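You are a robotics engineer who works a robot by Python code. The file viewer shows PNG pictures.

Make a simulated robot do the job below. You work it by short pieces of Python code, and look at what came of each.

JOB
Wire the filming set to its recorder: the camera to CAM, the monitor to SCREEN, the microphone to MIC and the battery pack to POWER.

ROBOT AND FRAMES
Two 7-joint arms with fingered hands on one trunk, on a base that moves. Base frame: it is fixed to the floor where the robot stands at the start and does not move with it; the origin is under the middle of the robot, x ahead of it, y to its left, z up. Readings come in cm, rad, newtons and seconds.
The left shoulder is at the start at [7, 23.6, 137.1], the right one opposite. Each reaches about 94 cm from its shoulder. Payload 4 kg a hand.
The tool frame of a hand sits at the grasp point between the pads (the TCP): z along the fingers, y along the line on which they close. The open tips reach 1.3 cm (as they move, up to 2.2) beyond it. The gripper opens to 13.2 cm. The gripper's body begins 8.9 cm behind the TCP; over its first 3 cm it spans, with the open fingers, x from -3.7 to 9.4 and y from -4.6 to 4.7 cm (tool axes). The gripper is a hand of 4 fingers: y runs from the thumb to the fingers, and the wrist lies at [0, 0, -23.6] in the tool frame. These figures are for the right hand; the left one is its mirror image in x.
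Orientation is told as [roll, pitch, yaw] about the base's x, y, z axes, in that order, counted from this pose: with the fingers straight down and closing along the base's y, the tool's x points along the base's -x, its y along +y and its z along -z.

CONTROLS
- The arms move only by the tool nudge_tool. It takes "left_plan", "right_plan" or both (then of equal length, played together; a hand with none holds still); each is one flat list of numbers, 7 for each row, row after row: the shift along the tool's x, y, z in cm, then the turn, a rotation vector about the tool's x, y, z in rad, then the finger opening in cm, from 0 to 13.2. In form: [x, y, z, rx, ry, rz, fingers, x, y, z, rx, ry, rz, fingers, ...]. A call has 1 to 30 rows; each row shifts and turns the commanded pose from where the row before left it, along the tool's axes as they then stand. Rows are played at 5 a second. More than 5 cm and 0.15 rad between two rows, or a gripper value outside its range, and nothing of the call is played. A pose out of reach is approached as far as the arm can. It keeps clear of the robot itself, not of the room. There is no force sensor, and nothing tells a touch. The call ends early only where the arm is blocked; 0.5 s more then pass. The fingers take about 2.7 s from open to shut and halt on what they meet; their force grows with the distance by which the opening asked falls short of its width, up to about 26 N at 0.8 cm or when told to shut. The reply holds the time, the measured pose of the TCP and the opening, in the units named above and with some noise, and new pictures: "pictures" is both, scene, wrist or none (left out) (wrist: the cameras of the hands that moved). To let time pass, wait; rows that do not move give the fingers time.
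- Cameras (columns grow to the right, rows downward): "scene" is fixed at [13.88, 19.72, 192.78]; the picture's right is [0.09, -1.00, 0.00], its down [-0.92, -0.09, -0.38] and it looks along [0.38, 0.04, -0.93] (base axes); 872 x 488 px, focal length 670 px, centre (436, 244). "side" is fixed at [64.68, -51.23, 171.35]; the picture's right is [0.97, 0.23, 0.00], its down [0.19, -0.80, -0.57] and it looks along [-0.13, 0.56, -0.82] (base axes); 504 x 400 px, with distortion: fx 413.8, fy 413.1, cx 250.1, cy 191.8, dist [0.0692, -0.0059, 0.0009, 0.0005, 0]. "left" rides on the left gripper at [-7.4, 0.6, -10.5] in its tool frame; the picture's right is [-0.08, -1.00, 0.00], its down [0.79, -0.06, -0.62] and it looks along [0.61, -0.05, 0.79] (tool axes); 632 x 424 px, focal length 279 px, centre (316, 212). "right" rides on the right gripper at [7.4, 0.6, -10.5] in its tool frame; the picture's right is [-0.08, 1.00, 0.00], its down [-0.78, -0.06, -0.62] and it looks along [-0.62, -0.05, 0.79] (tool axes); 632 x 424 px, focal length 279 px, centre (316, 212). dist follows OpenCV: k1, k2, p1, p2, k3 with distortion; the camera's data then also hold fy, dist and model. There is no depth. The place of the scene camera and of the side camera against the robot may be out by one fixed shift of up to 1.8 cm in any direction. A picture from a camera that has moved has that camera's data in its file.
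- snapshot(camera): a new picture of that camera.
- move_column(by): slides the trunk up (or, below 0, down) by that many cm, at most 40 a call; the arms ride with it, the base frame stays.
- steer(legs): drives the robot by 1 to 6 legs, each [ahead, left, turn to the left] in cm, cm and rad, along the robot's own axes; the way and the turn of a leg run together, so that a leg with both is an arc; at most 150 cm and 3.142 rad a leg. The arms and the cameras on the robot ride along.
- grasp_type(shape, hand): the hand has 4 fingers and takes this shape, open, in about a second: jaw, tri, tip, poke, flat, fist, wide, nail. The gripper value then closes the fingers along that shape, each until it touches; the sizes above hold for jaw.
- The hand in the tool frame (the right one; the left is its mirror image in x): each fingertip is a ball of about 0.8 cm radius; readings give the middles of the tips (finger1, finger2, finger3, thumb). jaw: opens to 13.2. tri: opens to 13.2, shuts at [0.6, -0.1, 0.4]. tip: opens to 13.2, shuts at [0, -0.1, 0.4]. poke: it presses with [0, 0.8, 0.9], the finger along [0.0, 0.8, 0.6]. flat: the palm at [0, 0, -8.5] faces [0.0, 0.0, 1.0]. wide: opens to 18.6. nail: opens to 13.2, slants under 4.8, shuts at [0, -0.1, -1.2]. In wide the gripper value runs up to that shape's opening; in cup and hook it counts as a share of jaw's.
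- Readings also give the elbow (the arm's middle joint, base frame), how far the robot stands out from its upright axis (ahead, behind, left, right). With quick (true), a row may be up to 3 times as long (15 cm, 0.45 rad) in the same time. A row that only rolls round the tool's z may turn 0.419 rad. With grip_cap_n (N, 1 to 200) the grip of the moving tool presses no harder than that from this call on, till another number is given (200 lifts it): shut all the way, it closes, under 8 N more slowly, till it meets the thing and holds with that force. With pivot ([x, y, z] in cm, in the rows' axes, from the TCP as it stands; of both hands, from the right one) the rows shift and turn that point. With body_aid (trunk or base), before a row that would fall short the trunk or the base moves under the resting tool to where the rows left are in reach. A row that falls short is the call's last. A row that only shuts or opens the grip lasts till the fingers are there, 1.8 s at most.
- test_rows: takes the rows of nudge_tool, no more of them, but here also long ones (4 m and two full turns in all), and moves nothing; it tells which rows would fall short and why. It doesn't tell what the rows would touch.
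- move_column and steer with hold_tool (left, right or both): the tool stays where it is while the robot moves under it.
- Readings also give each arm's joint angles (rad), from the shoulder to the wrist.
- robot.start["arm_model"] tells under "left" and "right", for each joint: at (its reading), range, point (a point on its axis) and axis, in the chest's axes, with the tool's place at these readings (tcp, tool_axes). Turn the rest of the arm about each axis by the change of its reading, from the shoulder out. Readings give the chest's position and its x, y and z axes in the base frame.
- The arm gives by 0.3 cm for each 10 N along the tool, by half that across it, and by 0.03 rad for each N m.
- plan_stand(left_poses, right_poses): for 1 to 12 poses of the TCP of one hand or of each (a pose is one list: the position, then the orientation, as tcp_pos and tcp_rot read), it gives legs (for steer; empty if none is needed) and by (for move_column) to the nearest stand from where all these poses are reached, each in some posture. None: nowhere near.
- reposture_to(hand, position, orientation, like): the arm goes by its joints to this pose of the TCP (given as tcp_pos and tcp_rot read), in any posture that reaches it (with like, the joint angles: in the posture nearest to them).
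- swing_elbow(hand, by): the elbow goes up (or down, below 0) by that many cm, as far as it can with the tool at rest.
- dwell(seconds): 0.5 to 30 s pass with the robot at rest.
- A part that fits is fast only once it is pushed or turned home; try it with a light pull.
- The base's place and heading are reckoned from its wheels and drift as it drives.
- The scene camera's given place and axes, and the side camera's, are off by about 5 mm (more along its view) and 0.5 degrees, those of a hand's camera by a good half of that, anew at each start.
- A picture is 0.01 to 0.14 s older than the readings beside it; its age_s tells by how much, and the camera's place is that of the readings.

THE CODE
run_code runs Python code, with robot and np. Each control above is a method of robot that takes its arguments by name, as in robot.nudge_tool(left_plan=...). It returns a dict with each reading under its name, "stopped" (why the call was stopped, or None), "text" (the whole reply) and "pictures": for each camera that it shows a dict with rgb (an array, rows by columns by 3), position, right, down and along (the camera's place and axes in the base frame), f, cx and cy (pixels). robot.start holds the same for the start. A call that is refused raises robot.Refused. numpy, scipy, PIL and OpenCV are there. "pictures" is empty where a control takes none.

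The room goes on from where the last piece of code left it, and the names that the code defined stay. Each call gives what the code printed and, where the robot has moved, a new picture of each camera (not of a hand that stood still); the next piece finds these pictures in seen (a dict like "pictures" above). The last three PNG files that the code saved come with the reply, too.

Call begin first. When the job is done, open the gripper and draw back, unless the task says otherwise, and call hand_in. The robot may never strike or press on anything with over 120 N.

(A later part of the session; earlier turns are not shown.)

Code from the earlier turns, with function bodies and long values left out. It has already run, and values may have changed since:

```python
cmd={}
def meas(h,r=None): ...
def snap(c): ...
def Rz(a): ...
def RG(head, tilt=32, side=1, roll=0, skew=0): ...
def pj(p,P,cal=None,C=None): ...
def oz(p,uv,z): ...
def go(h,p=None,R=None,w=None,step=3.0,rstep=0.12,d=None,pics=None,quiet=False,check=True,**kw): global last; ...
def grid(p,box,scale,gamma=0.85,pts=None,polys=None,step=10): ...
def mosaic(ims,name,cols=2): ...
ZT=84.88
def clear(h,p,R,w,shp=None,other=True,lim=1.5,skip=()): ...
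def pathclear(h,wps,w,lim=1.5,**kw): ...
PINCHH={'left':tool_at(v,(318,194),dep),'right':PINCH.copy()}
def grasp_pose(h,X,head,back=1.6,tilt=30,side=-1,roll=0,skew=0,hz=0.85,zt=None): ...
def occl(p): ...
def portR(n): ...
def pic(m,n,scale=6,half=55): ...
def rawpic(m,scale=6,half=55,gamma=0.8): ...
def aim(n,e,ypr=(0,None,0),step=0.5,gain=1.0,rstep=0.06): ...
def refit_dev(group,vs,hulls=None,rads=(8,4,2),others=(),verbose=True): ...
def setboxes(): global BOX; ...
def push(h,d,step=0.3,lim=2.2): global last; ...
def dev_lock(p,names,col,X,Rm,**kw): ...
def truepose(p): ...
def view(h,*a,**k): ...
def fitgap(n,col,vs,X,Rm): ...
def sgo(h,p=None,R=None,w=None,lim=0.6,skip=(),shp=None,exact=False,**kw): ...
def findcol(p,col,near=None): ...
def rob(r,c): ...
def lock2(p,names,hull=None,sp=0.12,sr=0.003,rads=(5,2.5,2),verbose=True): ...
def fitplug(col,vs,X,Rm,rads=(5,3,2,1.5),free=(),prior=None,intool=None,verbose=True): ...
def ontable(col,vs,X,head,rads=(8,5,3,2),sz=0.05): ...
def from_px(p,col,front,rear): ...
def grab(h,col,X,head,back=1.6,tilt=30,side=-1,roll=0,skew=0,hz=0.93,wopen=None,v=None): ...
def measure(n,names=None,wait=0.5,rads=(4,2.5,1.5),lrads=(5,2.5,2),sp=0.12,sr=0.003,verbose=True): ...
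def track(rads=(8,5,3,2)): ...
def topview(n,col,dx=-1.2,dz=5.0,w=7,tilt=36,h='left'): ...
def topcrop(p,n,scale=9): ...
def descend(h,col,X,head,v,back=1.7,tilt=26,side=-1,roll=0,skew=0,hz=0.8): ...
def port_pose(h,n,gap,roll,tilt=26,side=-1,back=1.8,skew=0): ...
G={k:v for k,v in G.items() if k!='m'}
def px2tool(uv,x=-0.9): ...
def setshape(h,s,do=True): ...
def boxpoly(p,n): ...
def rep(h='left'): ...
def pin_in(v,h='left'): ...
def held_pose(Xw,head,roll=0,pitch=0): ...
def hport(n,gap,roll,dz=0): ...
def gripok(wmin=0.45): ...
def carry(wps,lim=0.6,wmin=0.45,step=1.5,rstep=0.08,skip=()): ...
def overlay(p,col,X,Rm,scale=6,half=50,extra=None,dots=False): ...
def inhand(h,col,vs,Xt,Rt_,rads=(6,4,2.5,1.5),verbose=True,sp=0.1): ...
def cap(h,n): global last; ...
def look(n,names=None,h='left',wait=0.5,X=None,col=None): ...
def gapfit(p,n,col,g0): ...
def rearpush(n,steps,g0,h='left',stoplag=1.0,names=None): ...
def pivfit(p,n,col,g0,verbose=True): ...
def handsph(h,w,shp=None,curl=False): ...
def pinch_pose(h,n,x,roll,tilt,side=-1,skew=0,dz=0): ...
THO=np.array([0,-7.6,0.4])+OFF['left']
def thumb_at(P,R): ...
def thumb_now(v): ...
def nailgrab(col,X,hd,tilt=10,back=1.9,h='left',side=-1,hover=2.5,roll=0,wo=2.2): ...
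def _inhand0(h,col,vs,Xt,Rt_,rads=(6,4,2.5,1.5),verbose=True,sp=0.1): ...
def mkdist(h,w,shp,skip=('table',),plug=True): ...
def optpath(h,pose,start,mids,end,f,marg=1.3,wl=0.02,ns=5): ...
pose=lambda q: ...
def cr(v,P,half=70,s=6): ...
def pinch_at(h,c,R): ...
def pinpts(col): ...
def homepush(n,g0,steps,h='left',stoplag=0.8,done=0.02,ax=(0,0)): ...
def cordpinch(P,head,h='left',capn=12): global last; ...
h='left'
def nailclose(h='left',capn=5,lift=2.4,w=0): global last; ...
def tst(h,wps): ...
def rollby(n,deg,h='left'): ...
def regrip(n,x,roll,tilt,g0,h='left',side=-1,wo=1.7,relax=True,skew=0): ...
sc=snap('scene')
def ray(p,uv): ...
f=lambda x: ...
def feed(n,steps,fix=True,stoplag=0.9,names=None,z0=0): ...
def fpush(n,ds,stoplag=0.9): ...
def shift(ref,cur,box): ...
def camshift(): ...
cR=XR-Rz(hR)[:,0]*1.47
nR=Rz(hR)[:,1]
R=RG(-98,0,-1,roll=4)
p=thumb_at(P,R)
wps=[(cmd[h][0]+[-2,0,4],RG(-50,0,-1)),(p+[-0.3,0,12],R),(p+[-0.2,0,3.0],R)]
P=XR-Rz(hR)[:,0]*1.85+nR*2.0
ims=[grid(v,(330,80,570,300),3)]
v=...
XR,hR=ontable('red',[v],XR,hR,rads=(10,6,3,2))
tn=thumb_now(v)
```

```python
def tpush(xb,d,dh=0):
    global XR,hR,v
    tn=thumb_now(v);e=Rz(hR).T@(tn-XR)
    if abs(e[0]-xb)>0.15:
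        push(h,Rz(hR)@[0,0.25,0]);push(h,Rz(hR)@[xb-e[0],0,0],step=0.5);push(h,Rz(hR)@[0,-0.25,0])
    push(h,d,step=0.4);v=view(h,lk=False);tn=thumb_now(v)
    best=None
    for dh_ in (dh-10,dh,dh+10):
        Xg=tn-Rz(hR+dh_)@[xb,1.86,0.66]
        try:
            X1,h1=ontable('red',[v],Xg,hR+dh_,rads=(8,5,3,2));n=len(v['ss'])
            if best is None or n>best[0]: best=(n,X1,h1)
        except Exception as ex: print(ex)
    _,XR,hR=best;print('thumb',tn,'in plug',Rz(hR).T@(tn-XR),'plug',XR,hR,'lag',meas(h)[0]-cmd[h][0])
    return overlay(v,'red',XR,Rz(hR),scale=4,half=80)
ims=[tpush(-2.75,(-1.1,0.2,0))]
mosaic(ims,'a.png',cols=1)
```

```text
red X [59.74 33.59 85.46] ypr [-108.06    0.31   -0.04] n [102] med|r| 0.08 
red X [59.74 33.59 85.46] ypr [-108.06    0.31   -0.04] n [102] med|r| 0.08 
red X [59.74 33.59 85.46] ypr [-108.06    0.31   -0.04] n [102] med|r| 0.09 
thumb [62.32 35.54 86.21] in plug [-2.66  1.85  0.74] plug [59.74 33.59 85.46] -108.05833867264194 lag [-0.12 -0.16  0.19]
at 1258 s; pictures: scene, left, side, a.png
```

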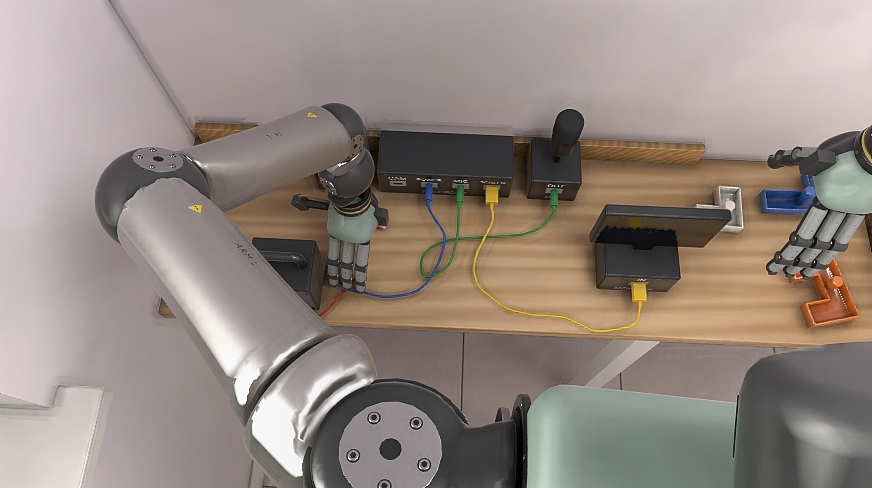

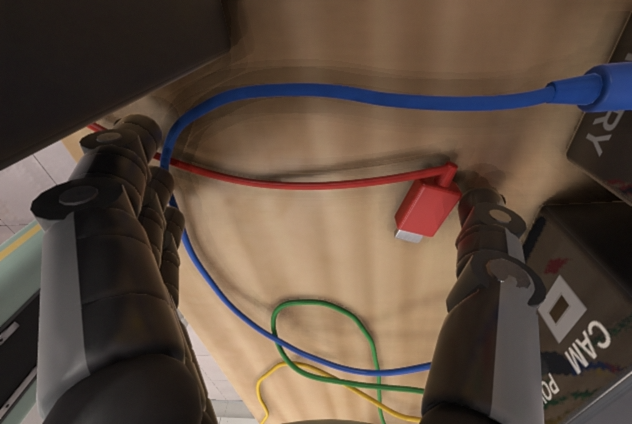

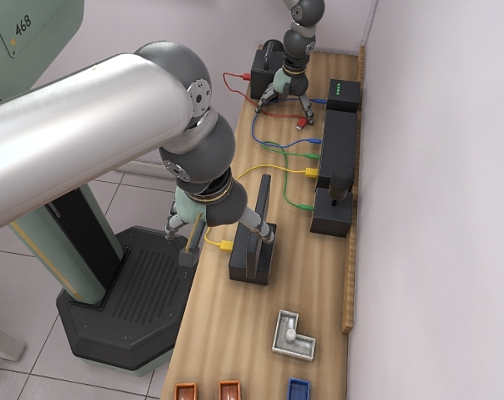

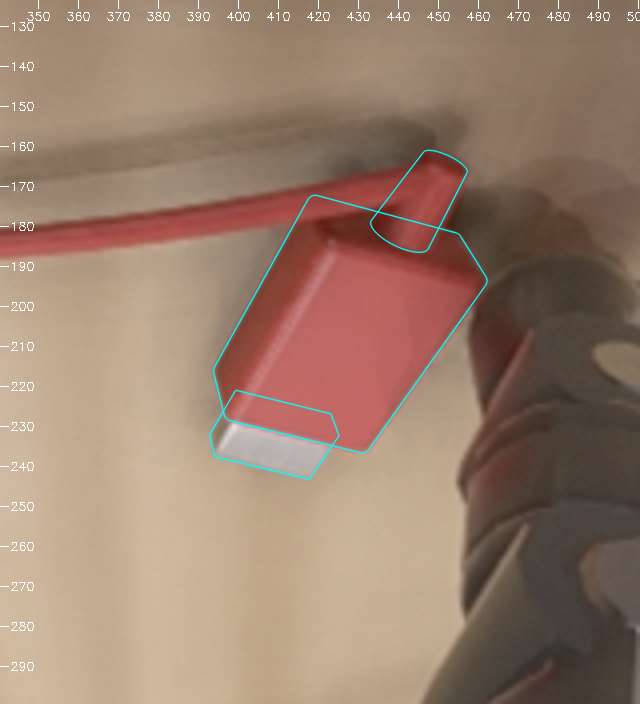

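```python
tn=thumb_now(v);R=RG(-102,0,-1,roll=11);off=tn-(cmd[h][0]+cmd[h][1]@THO)
p=thumb_at(tn-off,R);print(clear(h,p,R,13.2,lim=1.5),clear(h,p+[-2.6,0.3,0],R,13.2,lim=1.5))
go(h,p,R,step=0.5,rstep=0.04,quiet=True);v=view(h,lk=False)
ims=[tpush(-2.95,(-1.2,0.15,0),dh=8),tpush(-2.95,(-1.2,0.0,0),dh=8)]
mosaic(ims,'a.png',cols=2)
```

```text
[(0.18, 'cam', 'f1'), (0.25, 'table', 'th')] [(-0.22, 'cam', 'f1'), (0.25, 'table', 'th')]
red X [58.46 33.87 85.47] ypr [-106.09    0.21   -0.33] n [100] med|r| 0.12 
red X [58.46 33.88 85.48] ypr [-106.12    0.16   -0.34] n [99] med|r| 0.12 
red X [58.46 33.88 85.48] ypr [-106.12    0.16   -0.34] n [99] med|r| 0.13 
thumb [61.04 36.03 86.15] in plug [-2.78  1.88  0.68] plug [58.46 33.87 85.47] -106.09041489630582 lag [-0.09 -0.02  0.3 ]
red X [57.63 33.54 85.47] ypr [-98.91  -0.01  -0.26] n [99] med|r| 0.11 
red X [57.63 33.54 85.47] ypr [-98.91  -0.01  -0.26] n [99] med|r| 0.11 
red X [57.63 33.54 85.47] ypr [-98.91  -0.01  -0.26] n [99] med|r| 0.10 
thumb [59.94 36.01 86.06] in plug [-2.79  1.9   0.59] plug [57.63 33.54 85.47] -98.90579764748774 lag [ 0.06 -0.11  0.15]
at 1266 s; pictures: scene, left, side, a.png
```

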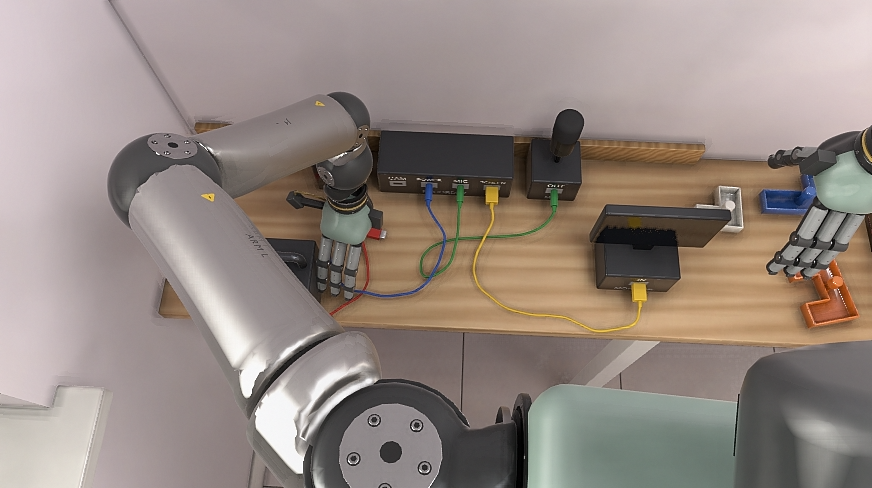

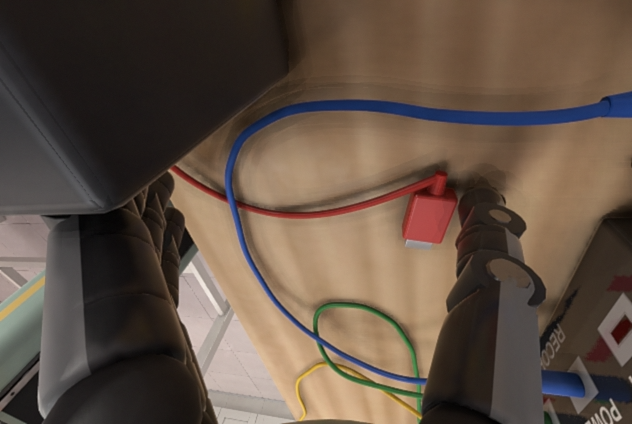

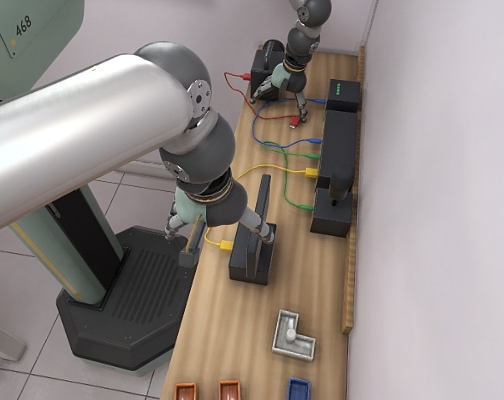

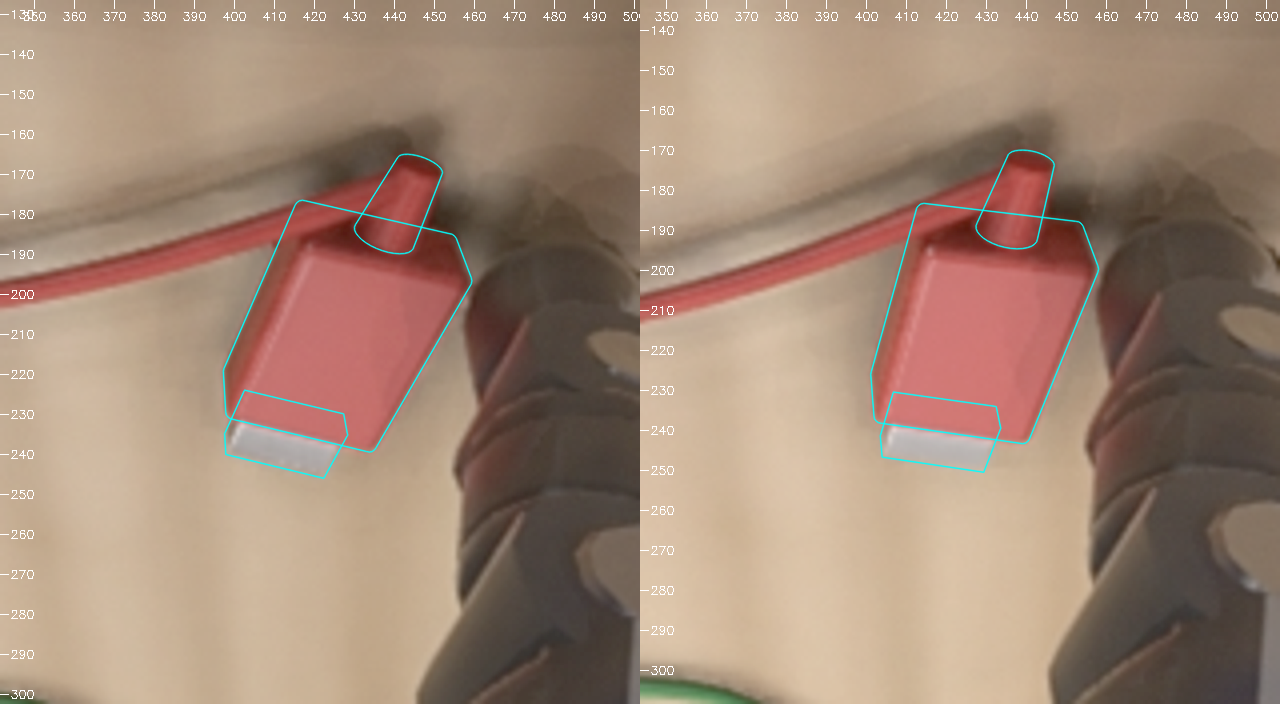

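```python
rep(h)
tn=thumb_now(v);R=RG(-92,0,-1,roll=11);off=tn-(cmd[h][0]+cmd[h][1]@THO)
go(h,thumb_at(tn-off+[0.5,0,0],R),R,step=0.5,rstep=0.04,quiet=True)
wps=[(cmd[h][0]+[1.0,-0.5,3],R),(np.array([56.5,34.5,93.]),RG(-95,0,-1))]
print(pathclear(h,wps,13.2,lim=1.5))
for wp in wps: go(h,*wp,step=1.0,quiet=True)
v=view(h,lk=False,wait=2);XR,hR=ontable('red',[v],XR,hR,rads=(10,6,3,2))
a=snap('scene')['rgb'];print('scene shift of film camera',shift(sc['rgb'],a,(205,240,250,300)) if False else '',camshift())
```

```text
t 1266.5 lag [ 0.06 -0.11  0.15] tips [[-2.34, 7.44, 0.59], [-0.02, 7.38, 0.46], [2.33, 7.36, 0.54], [0.05, -7.68, 0.35]] w 13.18
[(0.25, 'table', 'th'), (1.15, 'rec', 'th')]
red X [57.68 33.55 85.46] ypr [-109.62    0.17   -0.14] n [92] med|r| 0.09 
scene shift of film camera  (array([-5.45, -2.69,  0.62]), array([-0.46, -0.15,  0.99]))
at 1272 s; pictures: scene, left, side
```

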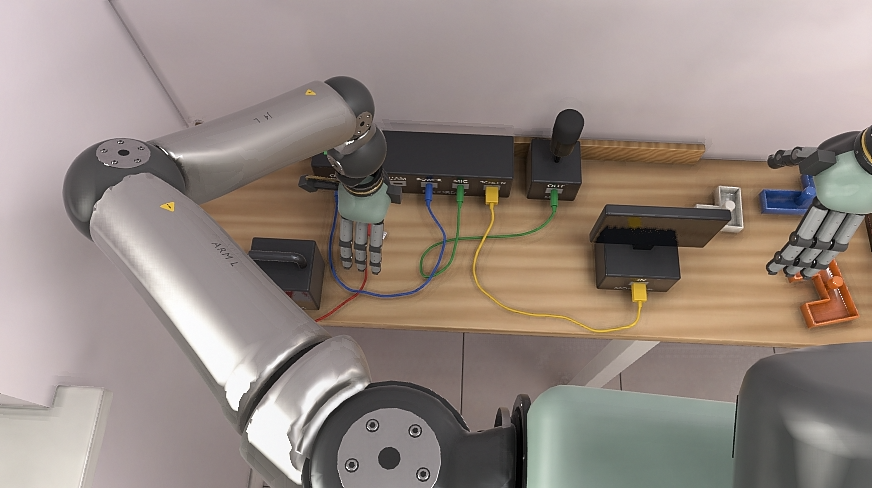

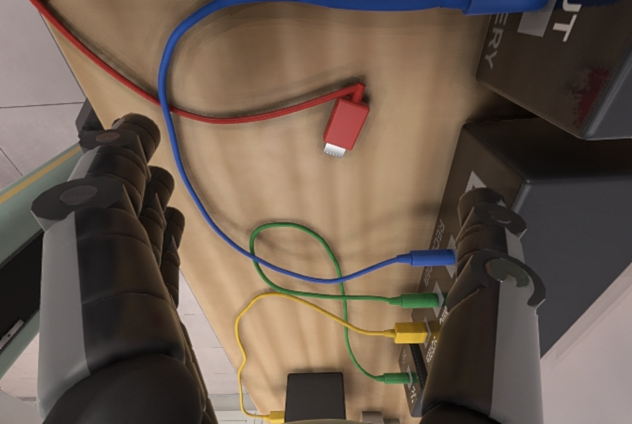

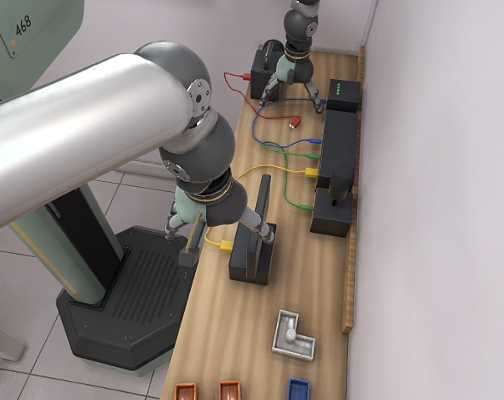

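```python
print('film camera',shift(sc['rgb'],a,(296,236,324,252)),'mic',shift(sc['rgb'],a,(525,130,585,180)))
setshape(h,'tip') if not clear(h,cmd[h][0],cmd[h][1],13.2,shp='tip',lim=1.0) else print('no room',clear(h,cmd[h][0],cmd[h][1],13.2,shp='tip',lim=1.0))
go(h,w=2.9,quiet=True)
for hh in (-110,-104,-100):
    c=XR-Rz(hR)[:,0]*0.75
    gp,gR=grasp_pose(h,c,hh,0,0,-1,0,hz=1.1)
    print(hh,clear(h,gp,gR,2.9,lim=2.0))
print([np.round(oz(v,uv,ZT+0.3),1) for uv in [(340,94),(320,99),(300,106),(260,117),(220,120),(180,113)]])
```

```text
film camera [-7.99  1.16  0.83] mic [-0.02  0.03  1.  ]
tip 13.14 [[-2.25, 9.99, -0.91], [-0.02, 7.38, 0.46], [2.3, 9.9, -0.99], [0.05, -7.68, 0.35]]
-110 [(0.27, 'table', 'f2'), (0.27, 'table', 'th'), (1.32, 'cam', 'f1'), (1.87, 'table', 'f1'), (1.87, 'table', 'f3')]
-104 [(0.27, 'table', 'f2'), (0.27, 'table', 'th'), (1.87, 'table', 'f1'), (1.87, 'table', 'f3')]
-100 [(0.27, 'table', 'f2'), (0.27, 'table', 'th'), (1.87, 'table', 'f1'), (1.87, 'table', 'f3'), (1.99, 'rec', 'th')]
[array([57.8, 36.6, 85.2]), array([56.6, 36.4, 85.2]), array([55.3, 35.9, 85.2]), array([52.7, 35.3, 85.2]), array([50. , 35.1, 85.2]), array([47.5, 35.6, 85.2])]
at 1276 s; pictures: scene, left, side
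```

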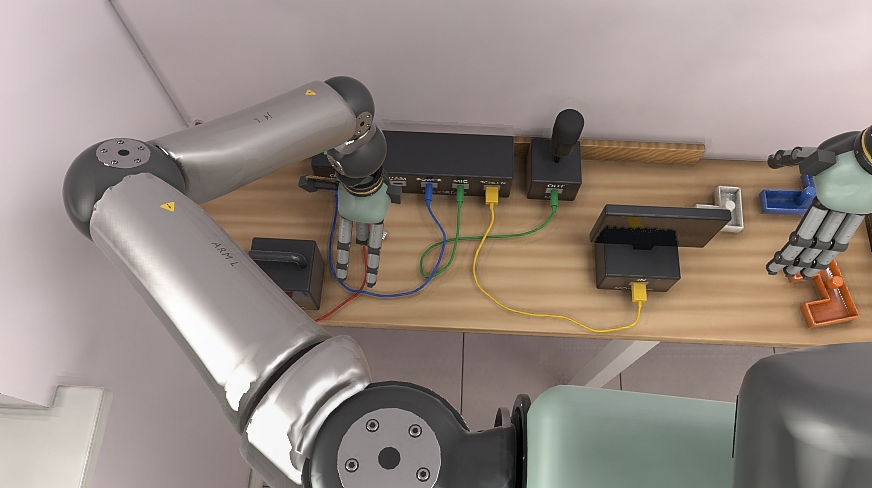

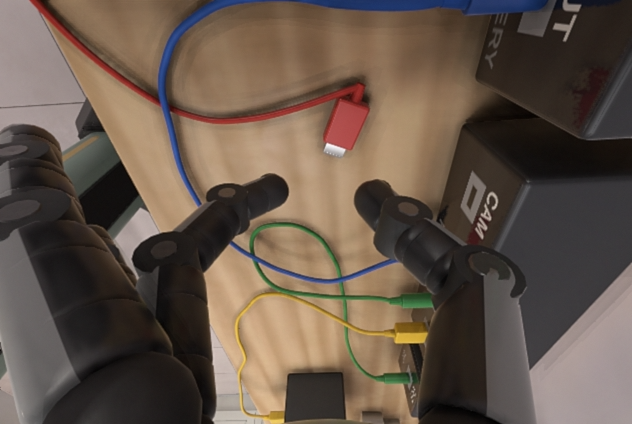

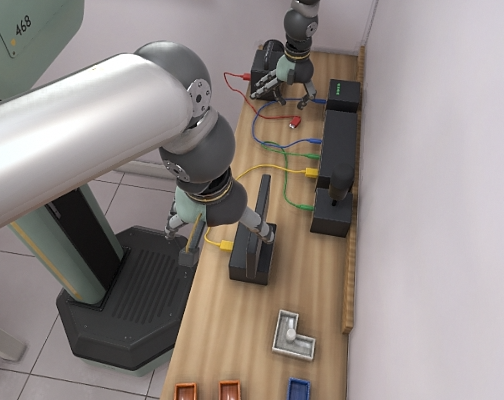

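```python
c=XR-Rz(hR)[:,0]*0.8
gp,gR=grasp_pose(h,c,-107,0,0,-1,0,hz=1.1)
sgo(h,gp+[0,0,2.2],gR,w=2.9,step=1.2,quiet=True)
v=view(h,lk=False);XR,hR=ontable('red',[v],XR,hR);t,Rt=truepose(v)
tg=XR-Rz(hR)[:,0]*0.8;tg[2]=ZT+1.2;push(h,tg-(t+Rt@PINCHH[h]),step=0.6)
v=view(h,lk=False);rep(h);l0=(meas(h)[0]-cmd[h][0])[2]
for k in range(3):
    t,Rt=truepose(v);XR,hR=ontable('red',[v],XR,hR,rads=(5,3,2));e=Rz(hR).T@(t+Rt@PINCHH[h]-XR);print('pinch in plug',e)
    if e[2]<0.53 or (meas(h)[0]-cmd[h][0])[2]-min(l0,0.15)>0.15: break
    push(h,Rz(hR)@[(-0.8-e[0])*.7,-e[1]*.7,-0.15]);v=view(h,lk=False);rep(h)
G.update(h=h,col='red',X=Rt.T@(XR-t),R=Rt.T@Rz(hR),ref=None)
ims=[grid(v,(230,110,410,290),4)]
go(h,w=1.0,grip_cap_n=10,quiet=True);v=view(h,lk=False,wait=1);rep(h);pin_in(v,h);ims.append(grid(v,(230,110,410,290),4))
mosaic(ims,'a.png')
```

```text
red X [57.77 33.66 85.5 ] ypr [-109.7     0.37   -1.11] n [114] med|r| 0.14 
t 1279.4 lag [-0.16 -0.1   0.06] tips [[-2.26, 10.16, -1.19], [0.01, 2.25, 0.49], [2.33, 10.11, -1.02], [0.01, -2.48, 0.39]] w 2.89
red X [57.76 33.5  85.46] ypr [-120.5    -0.11    0.11] n [99] med|r| 0.20 
pinch in plug [-0.85 -0.26  0.7 ]
t 1280.5 lag [-0.16 -0.18  0.15] tips [[-2.26, 10.16, -1.19], [0.01, 2.25, 0.49], [2.33, 10.11, -1.02], [0.01, -2.48, 0.39]] w 2.89
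red X [57.66 33.54 85.44] ypr [-121.42   -0.33    0.14] n [123] med|r| 0.16 
pinch in plug [-0.8  -0.03  0.55]
t 1281.5 lag [-0.02  0.03  0.2 ] tips [[-2.26, 10.16, -1.19], [0.01, 2.25, 0.49], [2.33, 10.11, -1.02], [0.01, -2.48, 0.39]] w 2.89
red X [57.71 33.56 85.42] ypr [-121.38   -0.44    0.33] n [122] med|r| 0.13 
pinch in plug [-0.82 -0.01  0.42]
t 1283.8 lag [-0.04  0.01  0.17] tips [[-2.27, 7.84, 0.39], [-0.02, 1.53, 0.49], [2.32, 8.12, 0.11], [0.01, -1.91, 0.35]] w 1.84
tip [57.41 32.74 85.44] ypr [-117.93    0.49   -1.25] pinch in plug [-0.81 -0.1   0.36] n [91]
at 1284 s; pictures: scene, left, side, a.png
```

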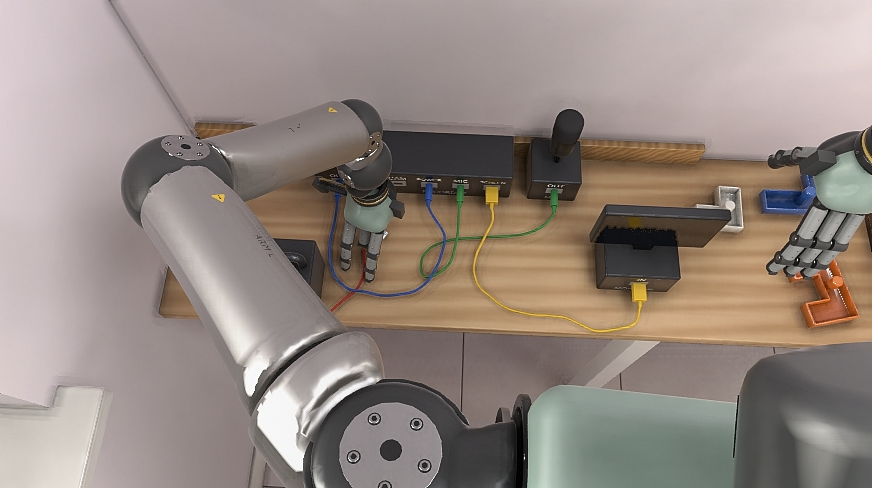

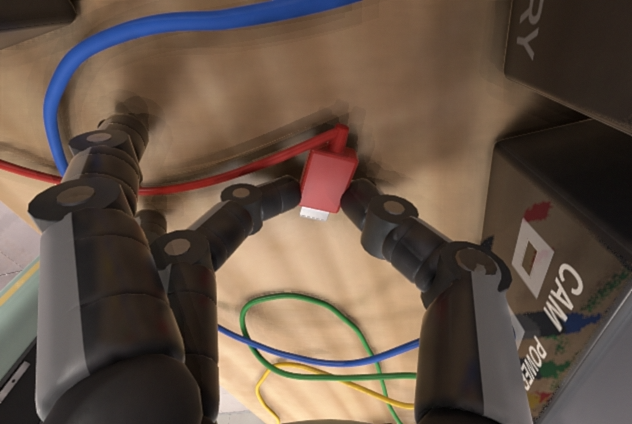

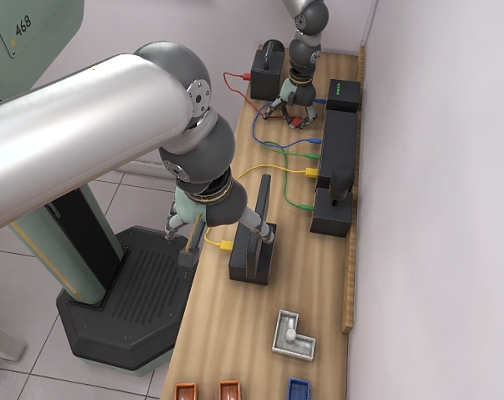

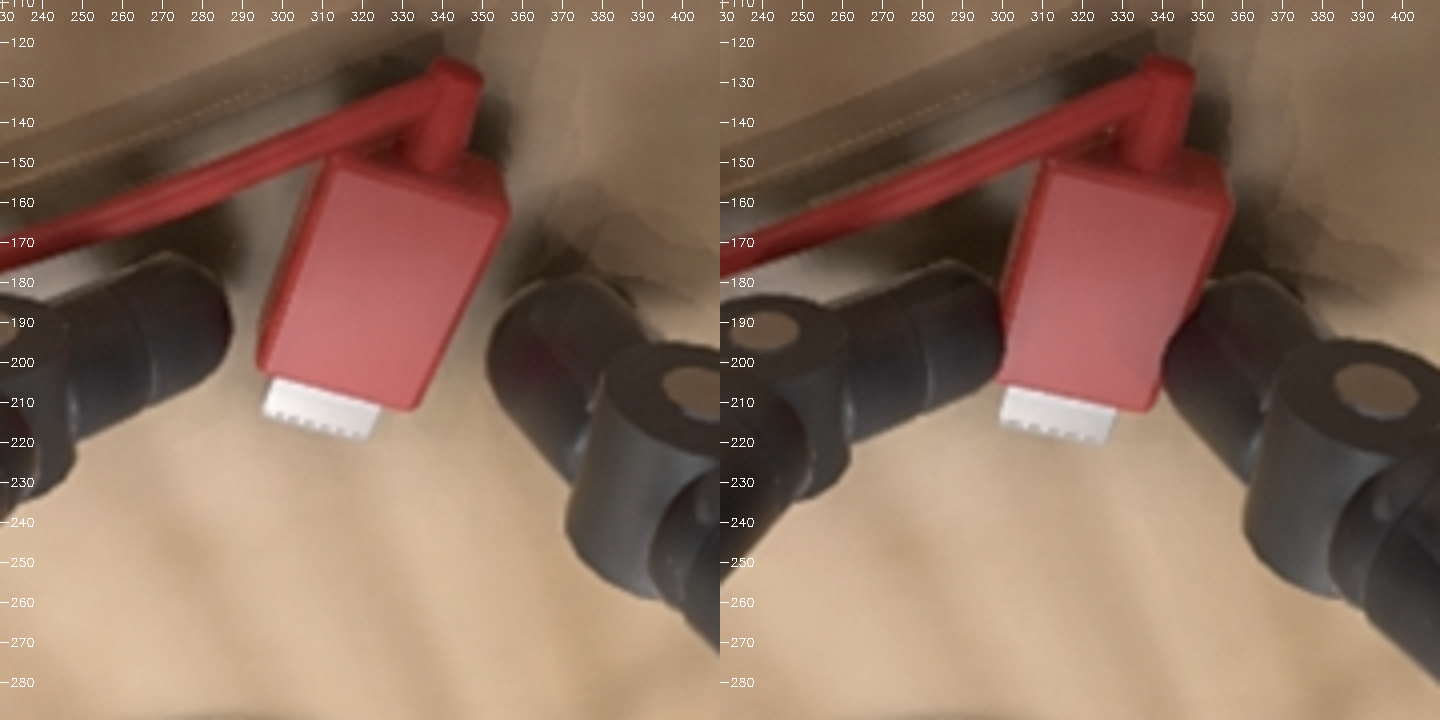

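```python
for hd_ in (-8,0):
    gp,gR=grasp_pose(h,np.array([60.6,35.6,85.45]),hd_,2.25,28,-1,0,skew=7,hz=1.1);print(hd_,clear(h,gp,gR,3.2,lim=1.5))
push(h,(0,0,1.6),step=0.5);gripok(1.4)
z=ZT+0.55+1.6
wps=[held_pose((58.6,33.4,z),-95),held_pose((59.6,33.8,z),-65),held_pose((60.4,34.7,z),-35),held_pose((60.6,35.5,z),-4)]
print(pathclear(h,wps,1.8,lim=1.3,shp='curl'))
if tst(h,wps):
    ps=carry(wps,wmin=1.4,lim=0.5,step=0.6,rstep=0.08)
    mosaic([grid(p,(100,60,500,320),2) for p in ps],'a.png',cols=2)
```

```text
-8 [(-0.03, 'cbat', 'th'), (0.09, 'cam', 'palm'), (0.26, 'table', 'th'), (0.27, 'table', 'f2'), (0.61, 'table', 'f1'), (1.48, 'cam', 'cam')]
0 [(0.26, 'table', 'th'), (0.27, 'table', 'f2'), (0.6, 'cPOW', 'f3'), (0.61, 'table', 'f1'), (0.73, 'cbat', 'th'), (1.18, 'cam', 'palm')]
tip [57.5  32.57 86.78] ypr [-117.67   -0.33   -0.66] pinch in plug [-0.92 -0.14  0.51] n [88]
   w 1.84 t 1284.8
[(0.11, 'cPOW', 'f3'), (0.43, 'pPOW', 'f3'), (1.05, 'cPOW', 'f1')]
7 every row is in reach
Traceback (most recent call last):
  File "code251", line 8, in <module>
    ps=carry(wps,wmin=1.4,lim=0.5,step=0.6,rstep=0.08)
  File "code100", line 12, in carry
    if c: raise RuntimeError('clearance %s'%c)
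          ^^^^^^^^^^^^^^^^^^^^^^^^^^^^^^^^^^^^
RuntimeError: clearance [(0.3, 'cPOW', 'f3')]
at 1285 s; pictures: scene, left, side
```

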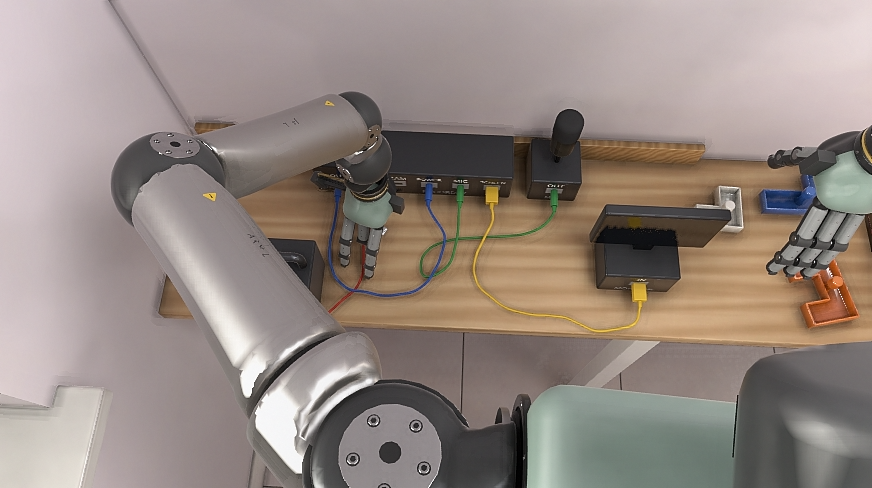

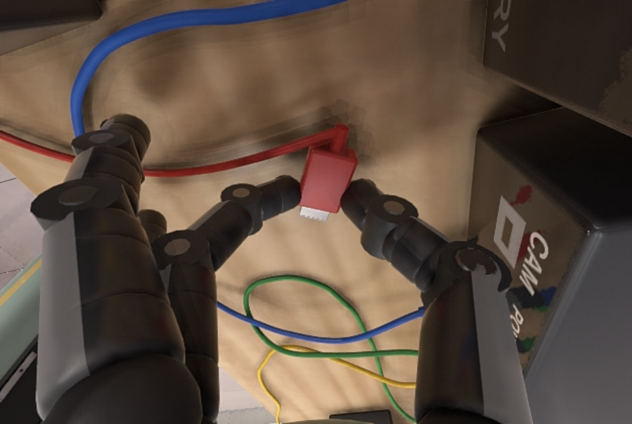

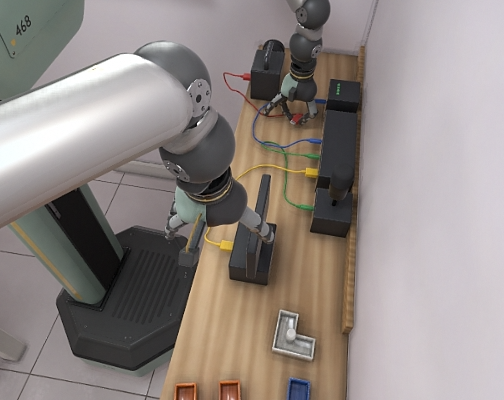

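```python
res=[]
for x0 in (57.5,58.2,59,59.7):
  for y0 in (34.5,35.2,36,36.6):
    for hd_ in (-10,-5,0,5,10):
        X_=np.array([x0,y0,85.45])
        gp,gR=grasp_pose(h,X_,hd_,2.25,28,-1,0,skew=7,hz=1.1);a1=clear(h,gp,gR,3.0,lim=3,skip=('table',))
        pp,RR=held_pose(X_,hd_);a2=clear(h,pp,RR,3.0,lim=3,skip=('table',))
        res.append((min([a[0] for a in a1+a2]+[3]),x0,y0,hd_,a1[:2],a2[:1]))
for r in sorted(res,reverse=True)[:10]: print(r)
```

```text
(0.5, 57.5, 36.6, 10, [(0.53, 'cam', 'th'), (1.62, 'cam', 'palm')], [(0.5, 'pPOW', 'f3')])
(0.36, 57.5, 36.6, 5, [(0.56, 'cam', 'th'), (0.83, 'cam', 'palm')], [(0.36, 'cPOW', 'f3')])
(0.25, 58.2, 36.6, 10, [(1.07, 'cam', 'th'), (1.1, 'cPOW', 'f3')], [(0.25, 'cPOW', 'f1')])
(0.21, 58.2, 36.6, 5, [(0.86, 'cam', 'palm'), (1.04, 'cam', 'th')], [(0.21, 'pPOW', 'f3')])
(0.13, 59, 36.6, 5, [(0.89, 'cam', 'palm'), (1.23, 'cPOW', 'f3')], [(0.13, 'pPOW', 'f3')])
(0.08, 58.2, 36.6, 0, [(0.09, 'cam', 'palm'), (0.95, 'cam', 'th')], [(0.08, 'cPOW', 'f3')])
(0.06, 57.5, 36.6, 0, [(0.06, 'cam', 'palm'), (0.53, 'cam', 'th')], [(0.11, 'cPOW', 'f3')])
(0.01, 57.5, 36, 10, [(1.0, 'cam', 'th'), (1.83, 'cPOW', 'f3')], [(0.01, 'pPOW', 'f3')])
(-0.02, 59, 36.6, 0, [(0.12, 'cam', 'palm'), (1.46, 'cam', 'th')], [(-0.02, 'pPOW', 'f3')])
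(-0.06, 58.2, 36, 10, [(1.13, 'cPOW', 'f3'), (1.45, 'cam', 'th')], [(-0.06, 'pPOW', 'f3')])
at 1285 s; pictures: none, as the robot has not moved
```

```python
wps=[held_pose((58.2,33.6,z),-95),held_pose((58.4,34.4,z),-62),held_pose((58.3,35.6,z),-28),held_pose((57.9,36.5,z),6)]
print(pathclear(h,wps,1.8,lim=1.3,shp='curl'))
if tst(h,wps):
    ps=carry(wps,wmin=1.4,lim=0.5,step=0.6,rstep=0.08)
    mosaic([grid(p,(100,60,500,320),2) for p in ps],'a.png',cols=2)
```

```text
[(1.13, 'cbat', 'th'), (1.25, 'cPOW', 'f3')]
7 every row is in reach
tip [58.11 32.67 87.37] ypr [-94.82  -0.93   0.97] pinch in plug [-0.84 -0.13  0.43] n [104]
   w 1.84 t 1286.3
tip [58.52 33.57 87.25] ypr [-61.06   1.81   1.48] pinch in plug [-0.73 -0.07  0.27] n [115]
   w 1.84 t 1288.3
tip [58.84 35.14 87.42] ypr [-26.97   2.     0.32] pinch in plug [-0.74 -0.08  0.28] n [117]
   w 1.84 t 1290.3
tip [58.48 36.3  87.45] ypr [ 6.27 -1.    0.82] pinch in plug [-0.79 -0.12  0.35] n [125]
   w 1.84 t 1292.4
at 1293 s; pictures: scene, left, side, a.png
```

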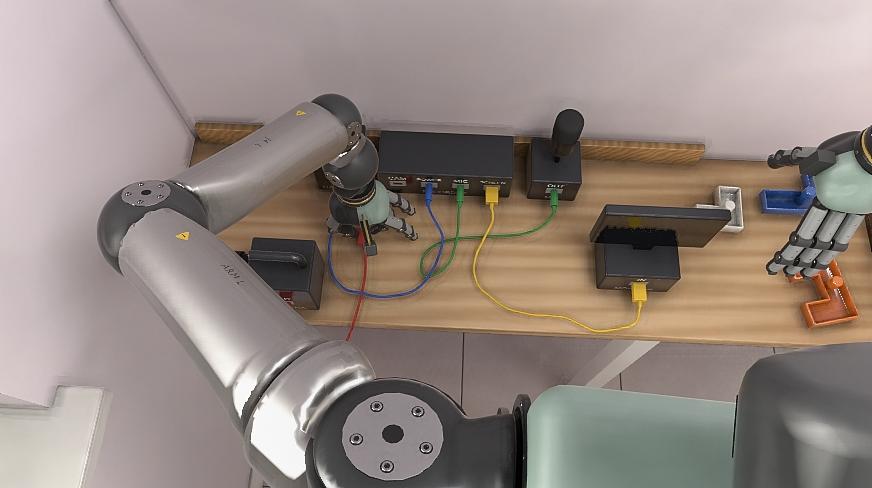

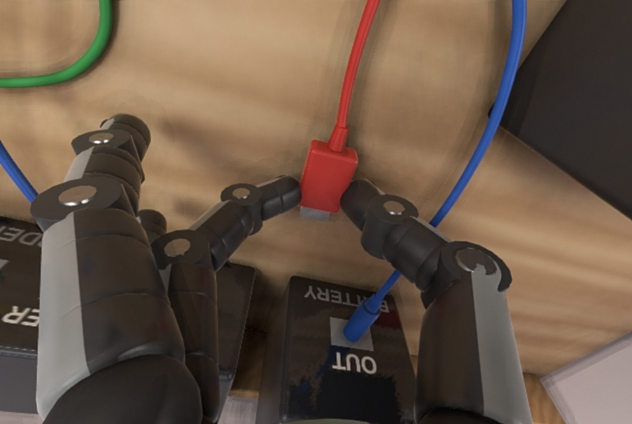

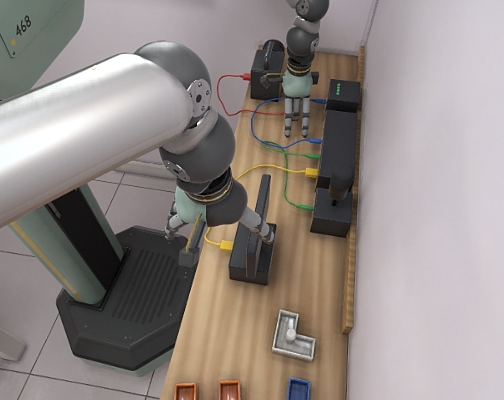

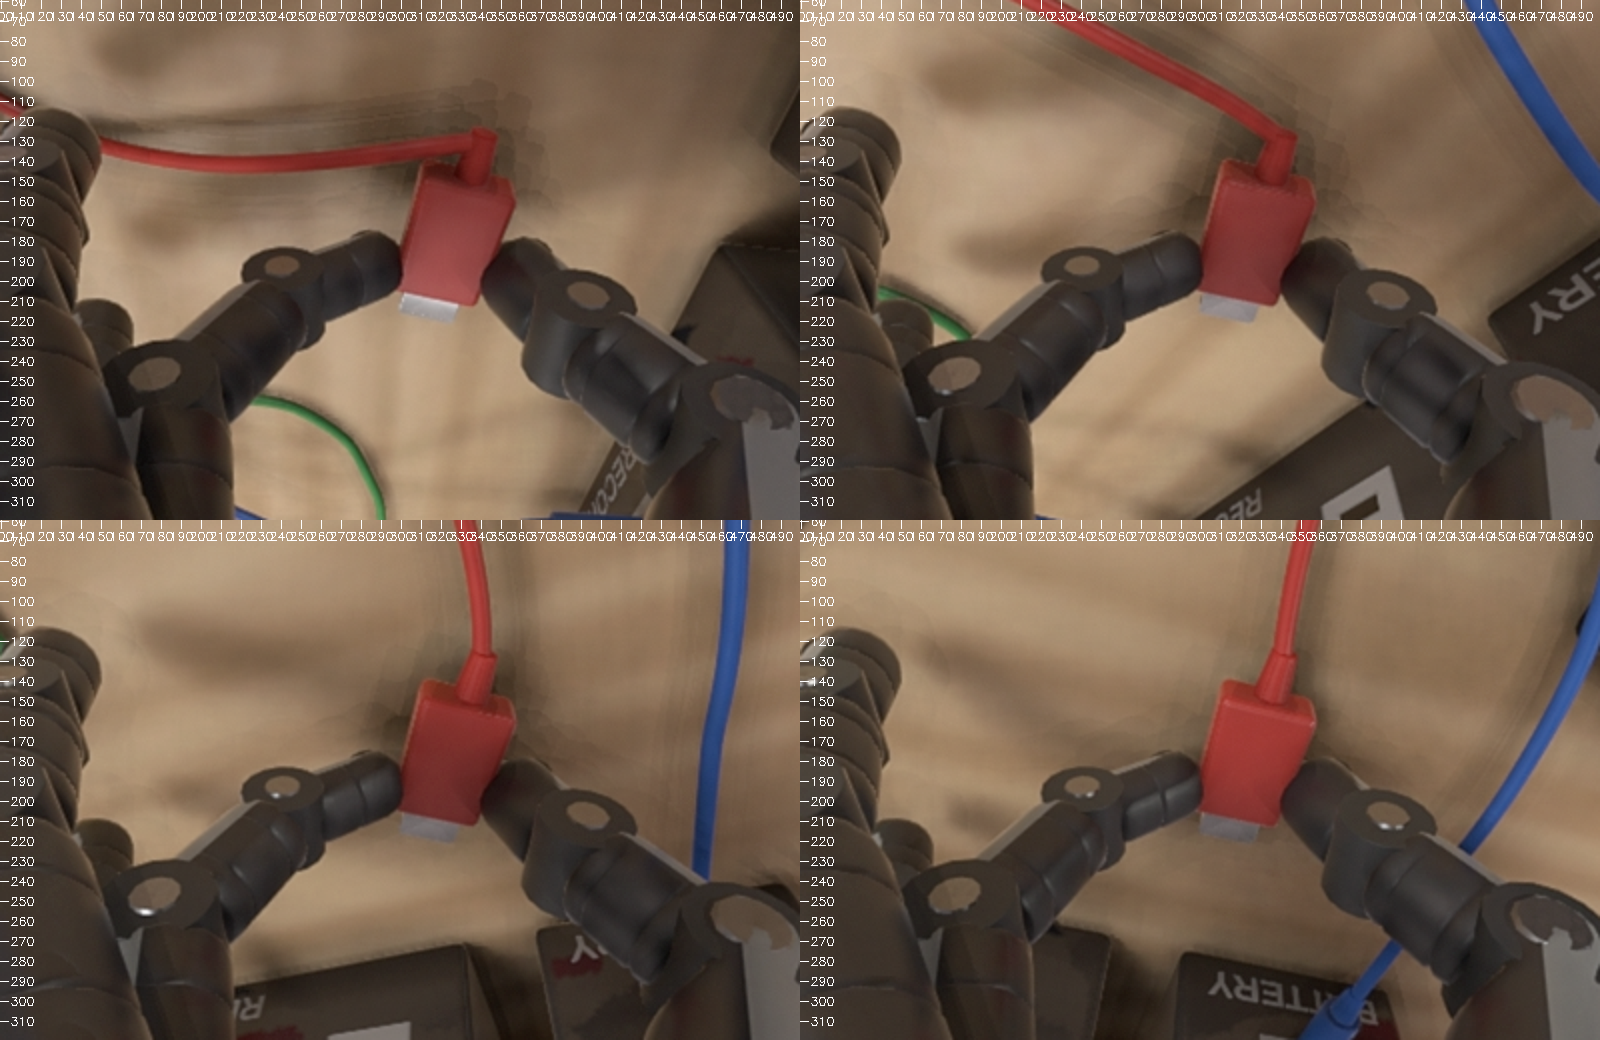

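```python
t,Rt=truepose(ps[-1]);c=t+Rt@PINCHH[h];print(c)
push(h,(0.3,0.15,ZT+1.05-c[2]),step=0.4);v=view(h,lk=False);rep(h)
go(h,w=3.2,grip_cap_n=200,quiet=True)
v=view(h,lk=False,wait=1);t,Rt=truepose(v);XR=t+Rt@G['X'];XR,hR=ontable('red',[v],XR,6.0);ims=[grid(v,(0,60,632,340),2)]
push(h,(-0.5,0,1.5),step=0.6)
gp,gR=grasp_pose(h,XR,hR,2.25,28,-1,0,skew=7,hz=1.1)
print(pathclear(h,[(gp+[0,0,1.8],gR),(gp,gR)],3.2,lim=1.5))
mosaic(ims,'a.png',cols=1)
```

```text
[56.86 36.   87.77]
t 1294.5 lag [-0.19 -0.06  0.1 ] tips [[-2.27, 7.84, 0.39], [-0.02, 1.53, 0.49], [2.32, 8.12, 0.11], [0.06, -1.78, 0.32]] w 1.87
red X [57.59 36.13 85.46] ypr [-10.57   0.31  -0.22] n [156] med|r| 0.12 
[(-0.99, 'cam', 'palm'), (-0.44, 'cPOW', 'f3'), (0.08, 'pPOW', 'f3'), (0.2, 'cam', 'cam'), (0.26, 'handle', 'palm'), (0.26, 'table', 'th'), (0.27, 'table', 'f2'), (0.51, 'handle', 'wrist'), (0.61, 'table', 'f1'), (0.66, 'cam', 'th'), (1.24, 'cam', 'wrist'), (1.33, 'cPOW', 'f1')]
at 1298 s; pictures: scene, left, side, a.png
```

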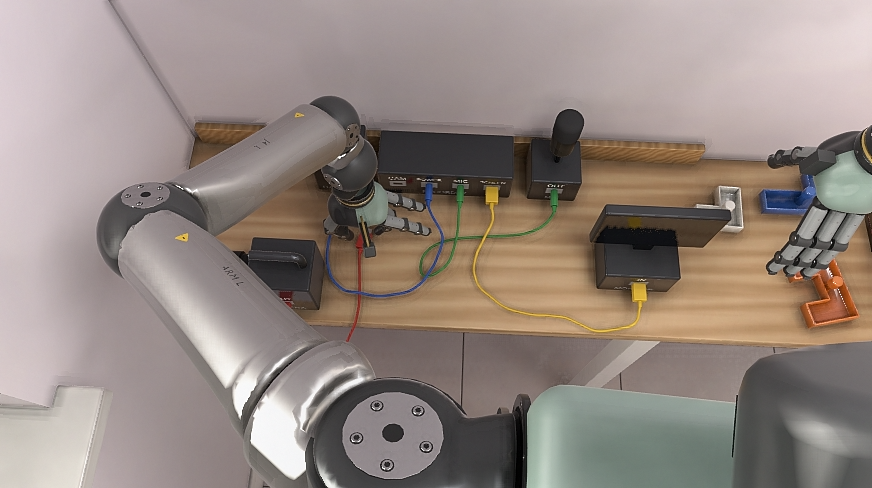

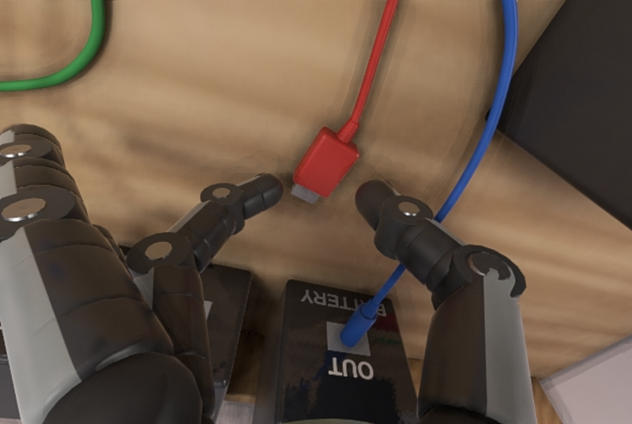

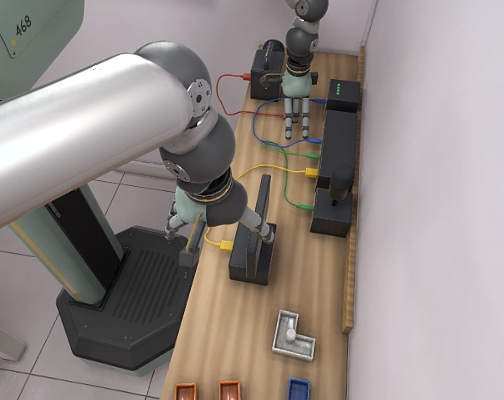

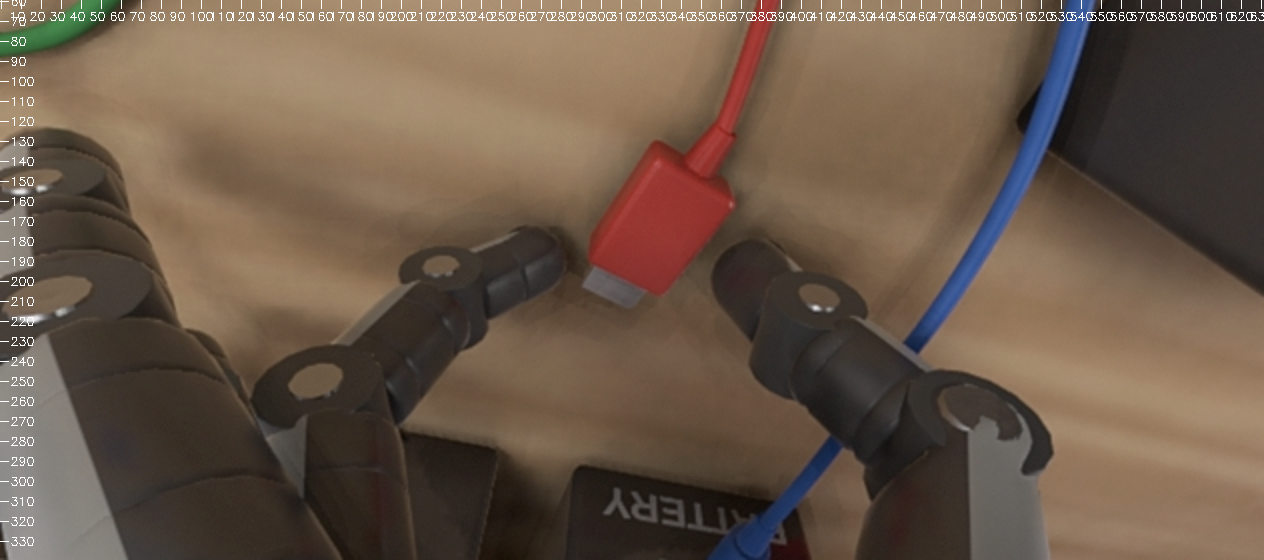

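```python
R=RG(1,28,-1);c=XR-Rz(hR)[:,0]*2.3+[0,-0.2,0];c[2]=ZT+1.2
gp,_=pinch_at(h,c,R)
p1=cmd[h][0]+[-0.8,0.3,2.5]
wps=[(p1,RG(12,8,-1)),(gp+[0,0,4.5],R),(gp+[0,0,2],R)]
print(pathclear(h,wps,3.4,lim=1.5),clear(h,gp,R,3.4,lim=1.5))
if tst(h,wps) and min(a[0] for a in pathclear(h,wps,3.4,lim=9))>0.25:
    for wp in wps: go(h,*wp,w=3.4,step=1.0,rstep=0.08,quiet=True)
    v=view(h,lk=False);XR,hR=ontable('red',[v],XR,hR);rep(h)
```

```text
[(0.03, 'cPOW', 'f3'), (0.08, 'pPOW', 'f3'), (0.48, 'cam', 'th'), (1.33, 'cPOW', 'f1'), (1.46, 'table', 'f2')] [(0.36, 'table', 'th'), (0.37, 'table', 'f2'), (0.48, 'cam', 'th'), (0.71, 'table', 'f1'), (1.24, 'cam', 'palm')]
3 every row is in reach
at 1298 s; pictures: scene, side
```

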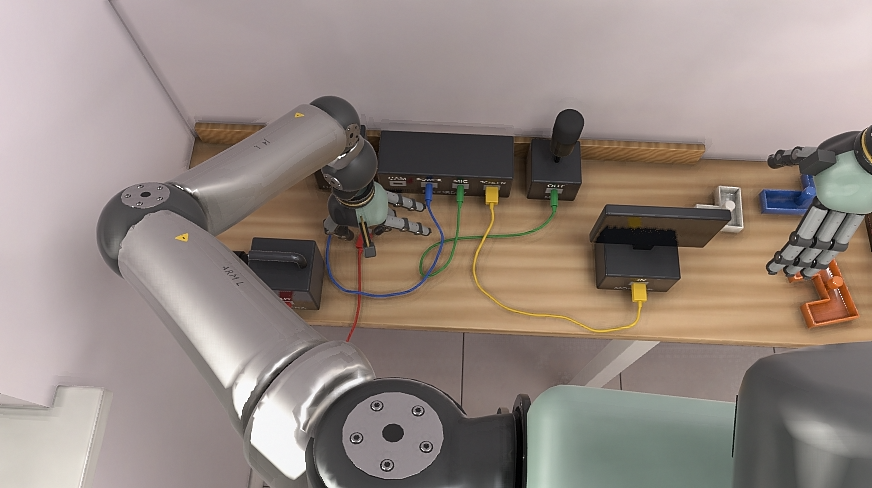

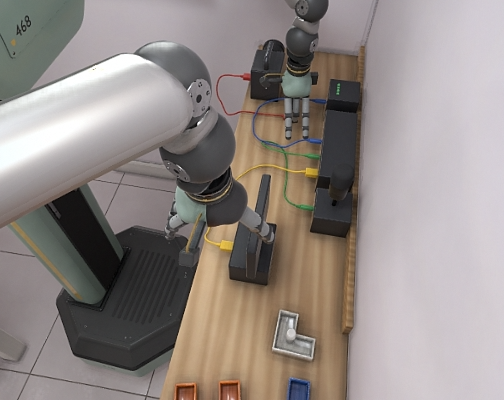

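```python
push(h,(-0.5,0.6,0.2),step=0.4)
p1=cmd[h][0]+[-0.3,0.0,2.5]
wps=[(p1,RG(12,8,-1)),(gp+[0,0,4.5],R),(gp+[0,0,2],R)]
c_=pathclear(h,wps,3.4,lim=1.5);print(c_)
if min(a[0] for a in c_)>0.25:
    for wp in wps: go(h,*wp,w=3.4,step=1.0,rstep=0.08,quiet=True)
    v=view(h,lk=False);XR,hR=ontable('red',[v],XR,hR);rep(h)
```

```text
[(0.48, 'cam', 'th'), (0.6, 'cPOW', 'f3'), (0.86, 'pPOW', 'f3')]
red X [57.7  36.15 85.45] ypr [-10.72  -0.87  -0.1 ] n [102] med|r| 0.09 
t 1303.0 lag [-0.13 -0.09  0.2 ] tips [[-2.23, 10.21, -1.24], [0.04, 2.46, 0.49], [2.35, 10.07, -1.08], [0.02, -2.71, 0.4]] w 3.3
at 1303 s; pictures: scene, left, side
```

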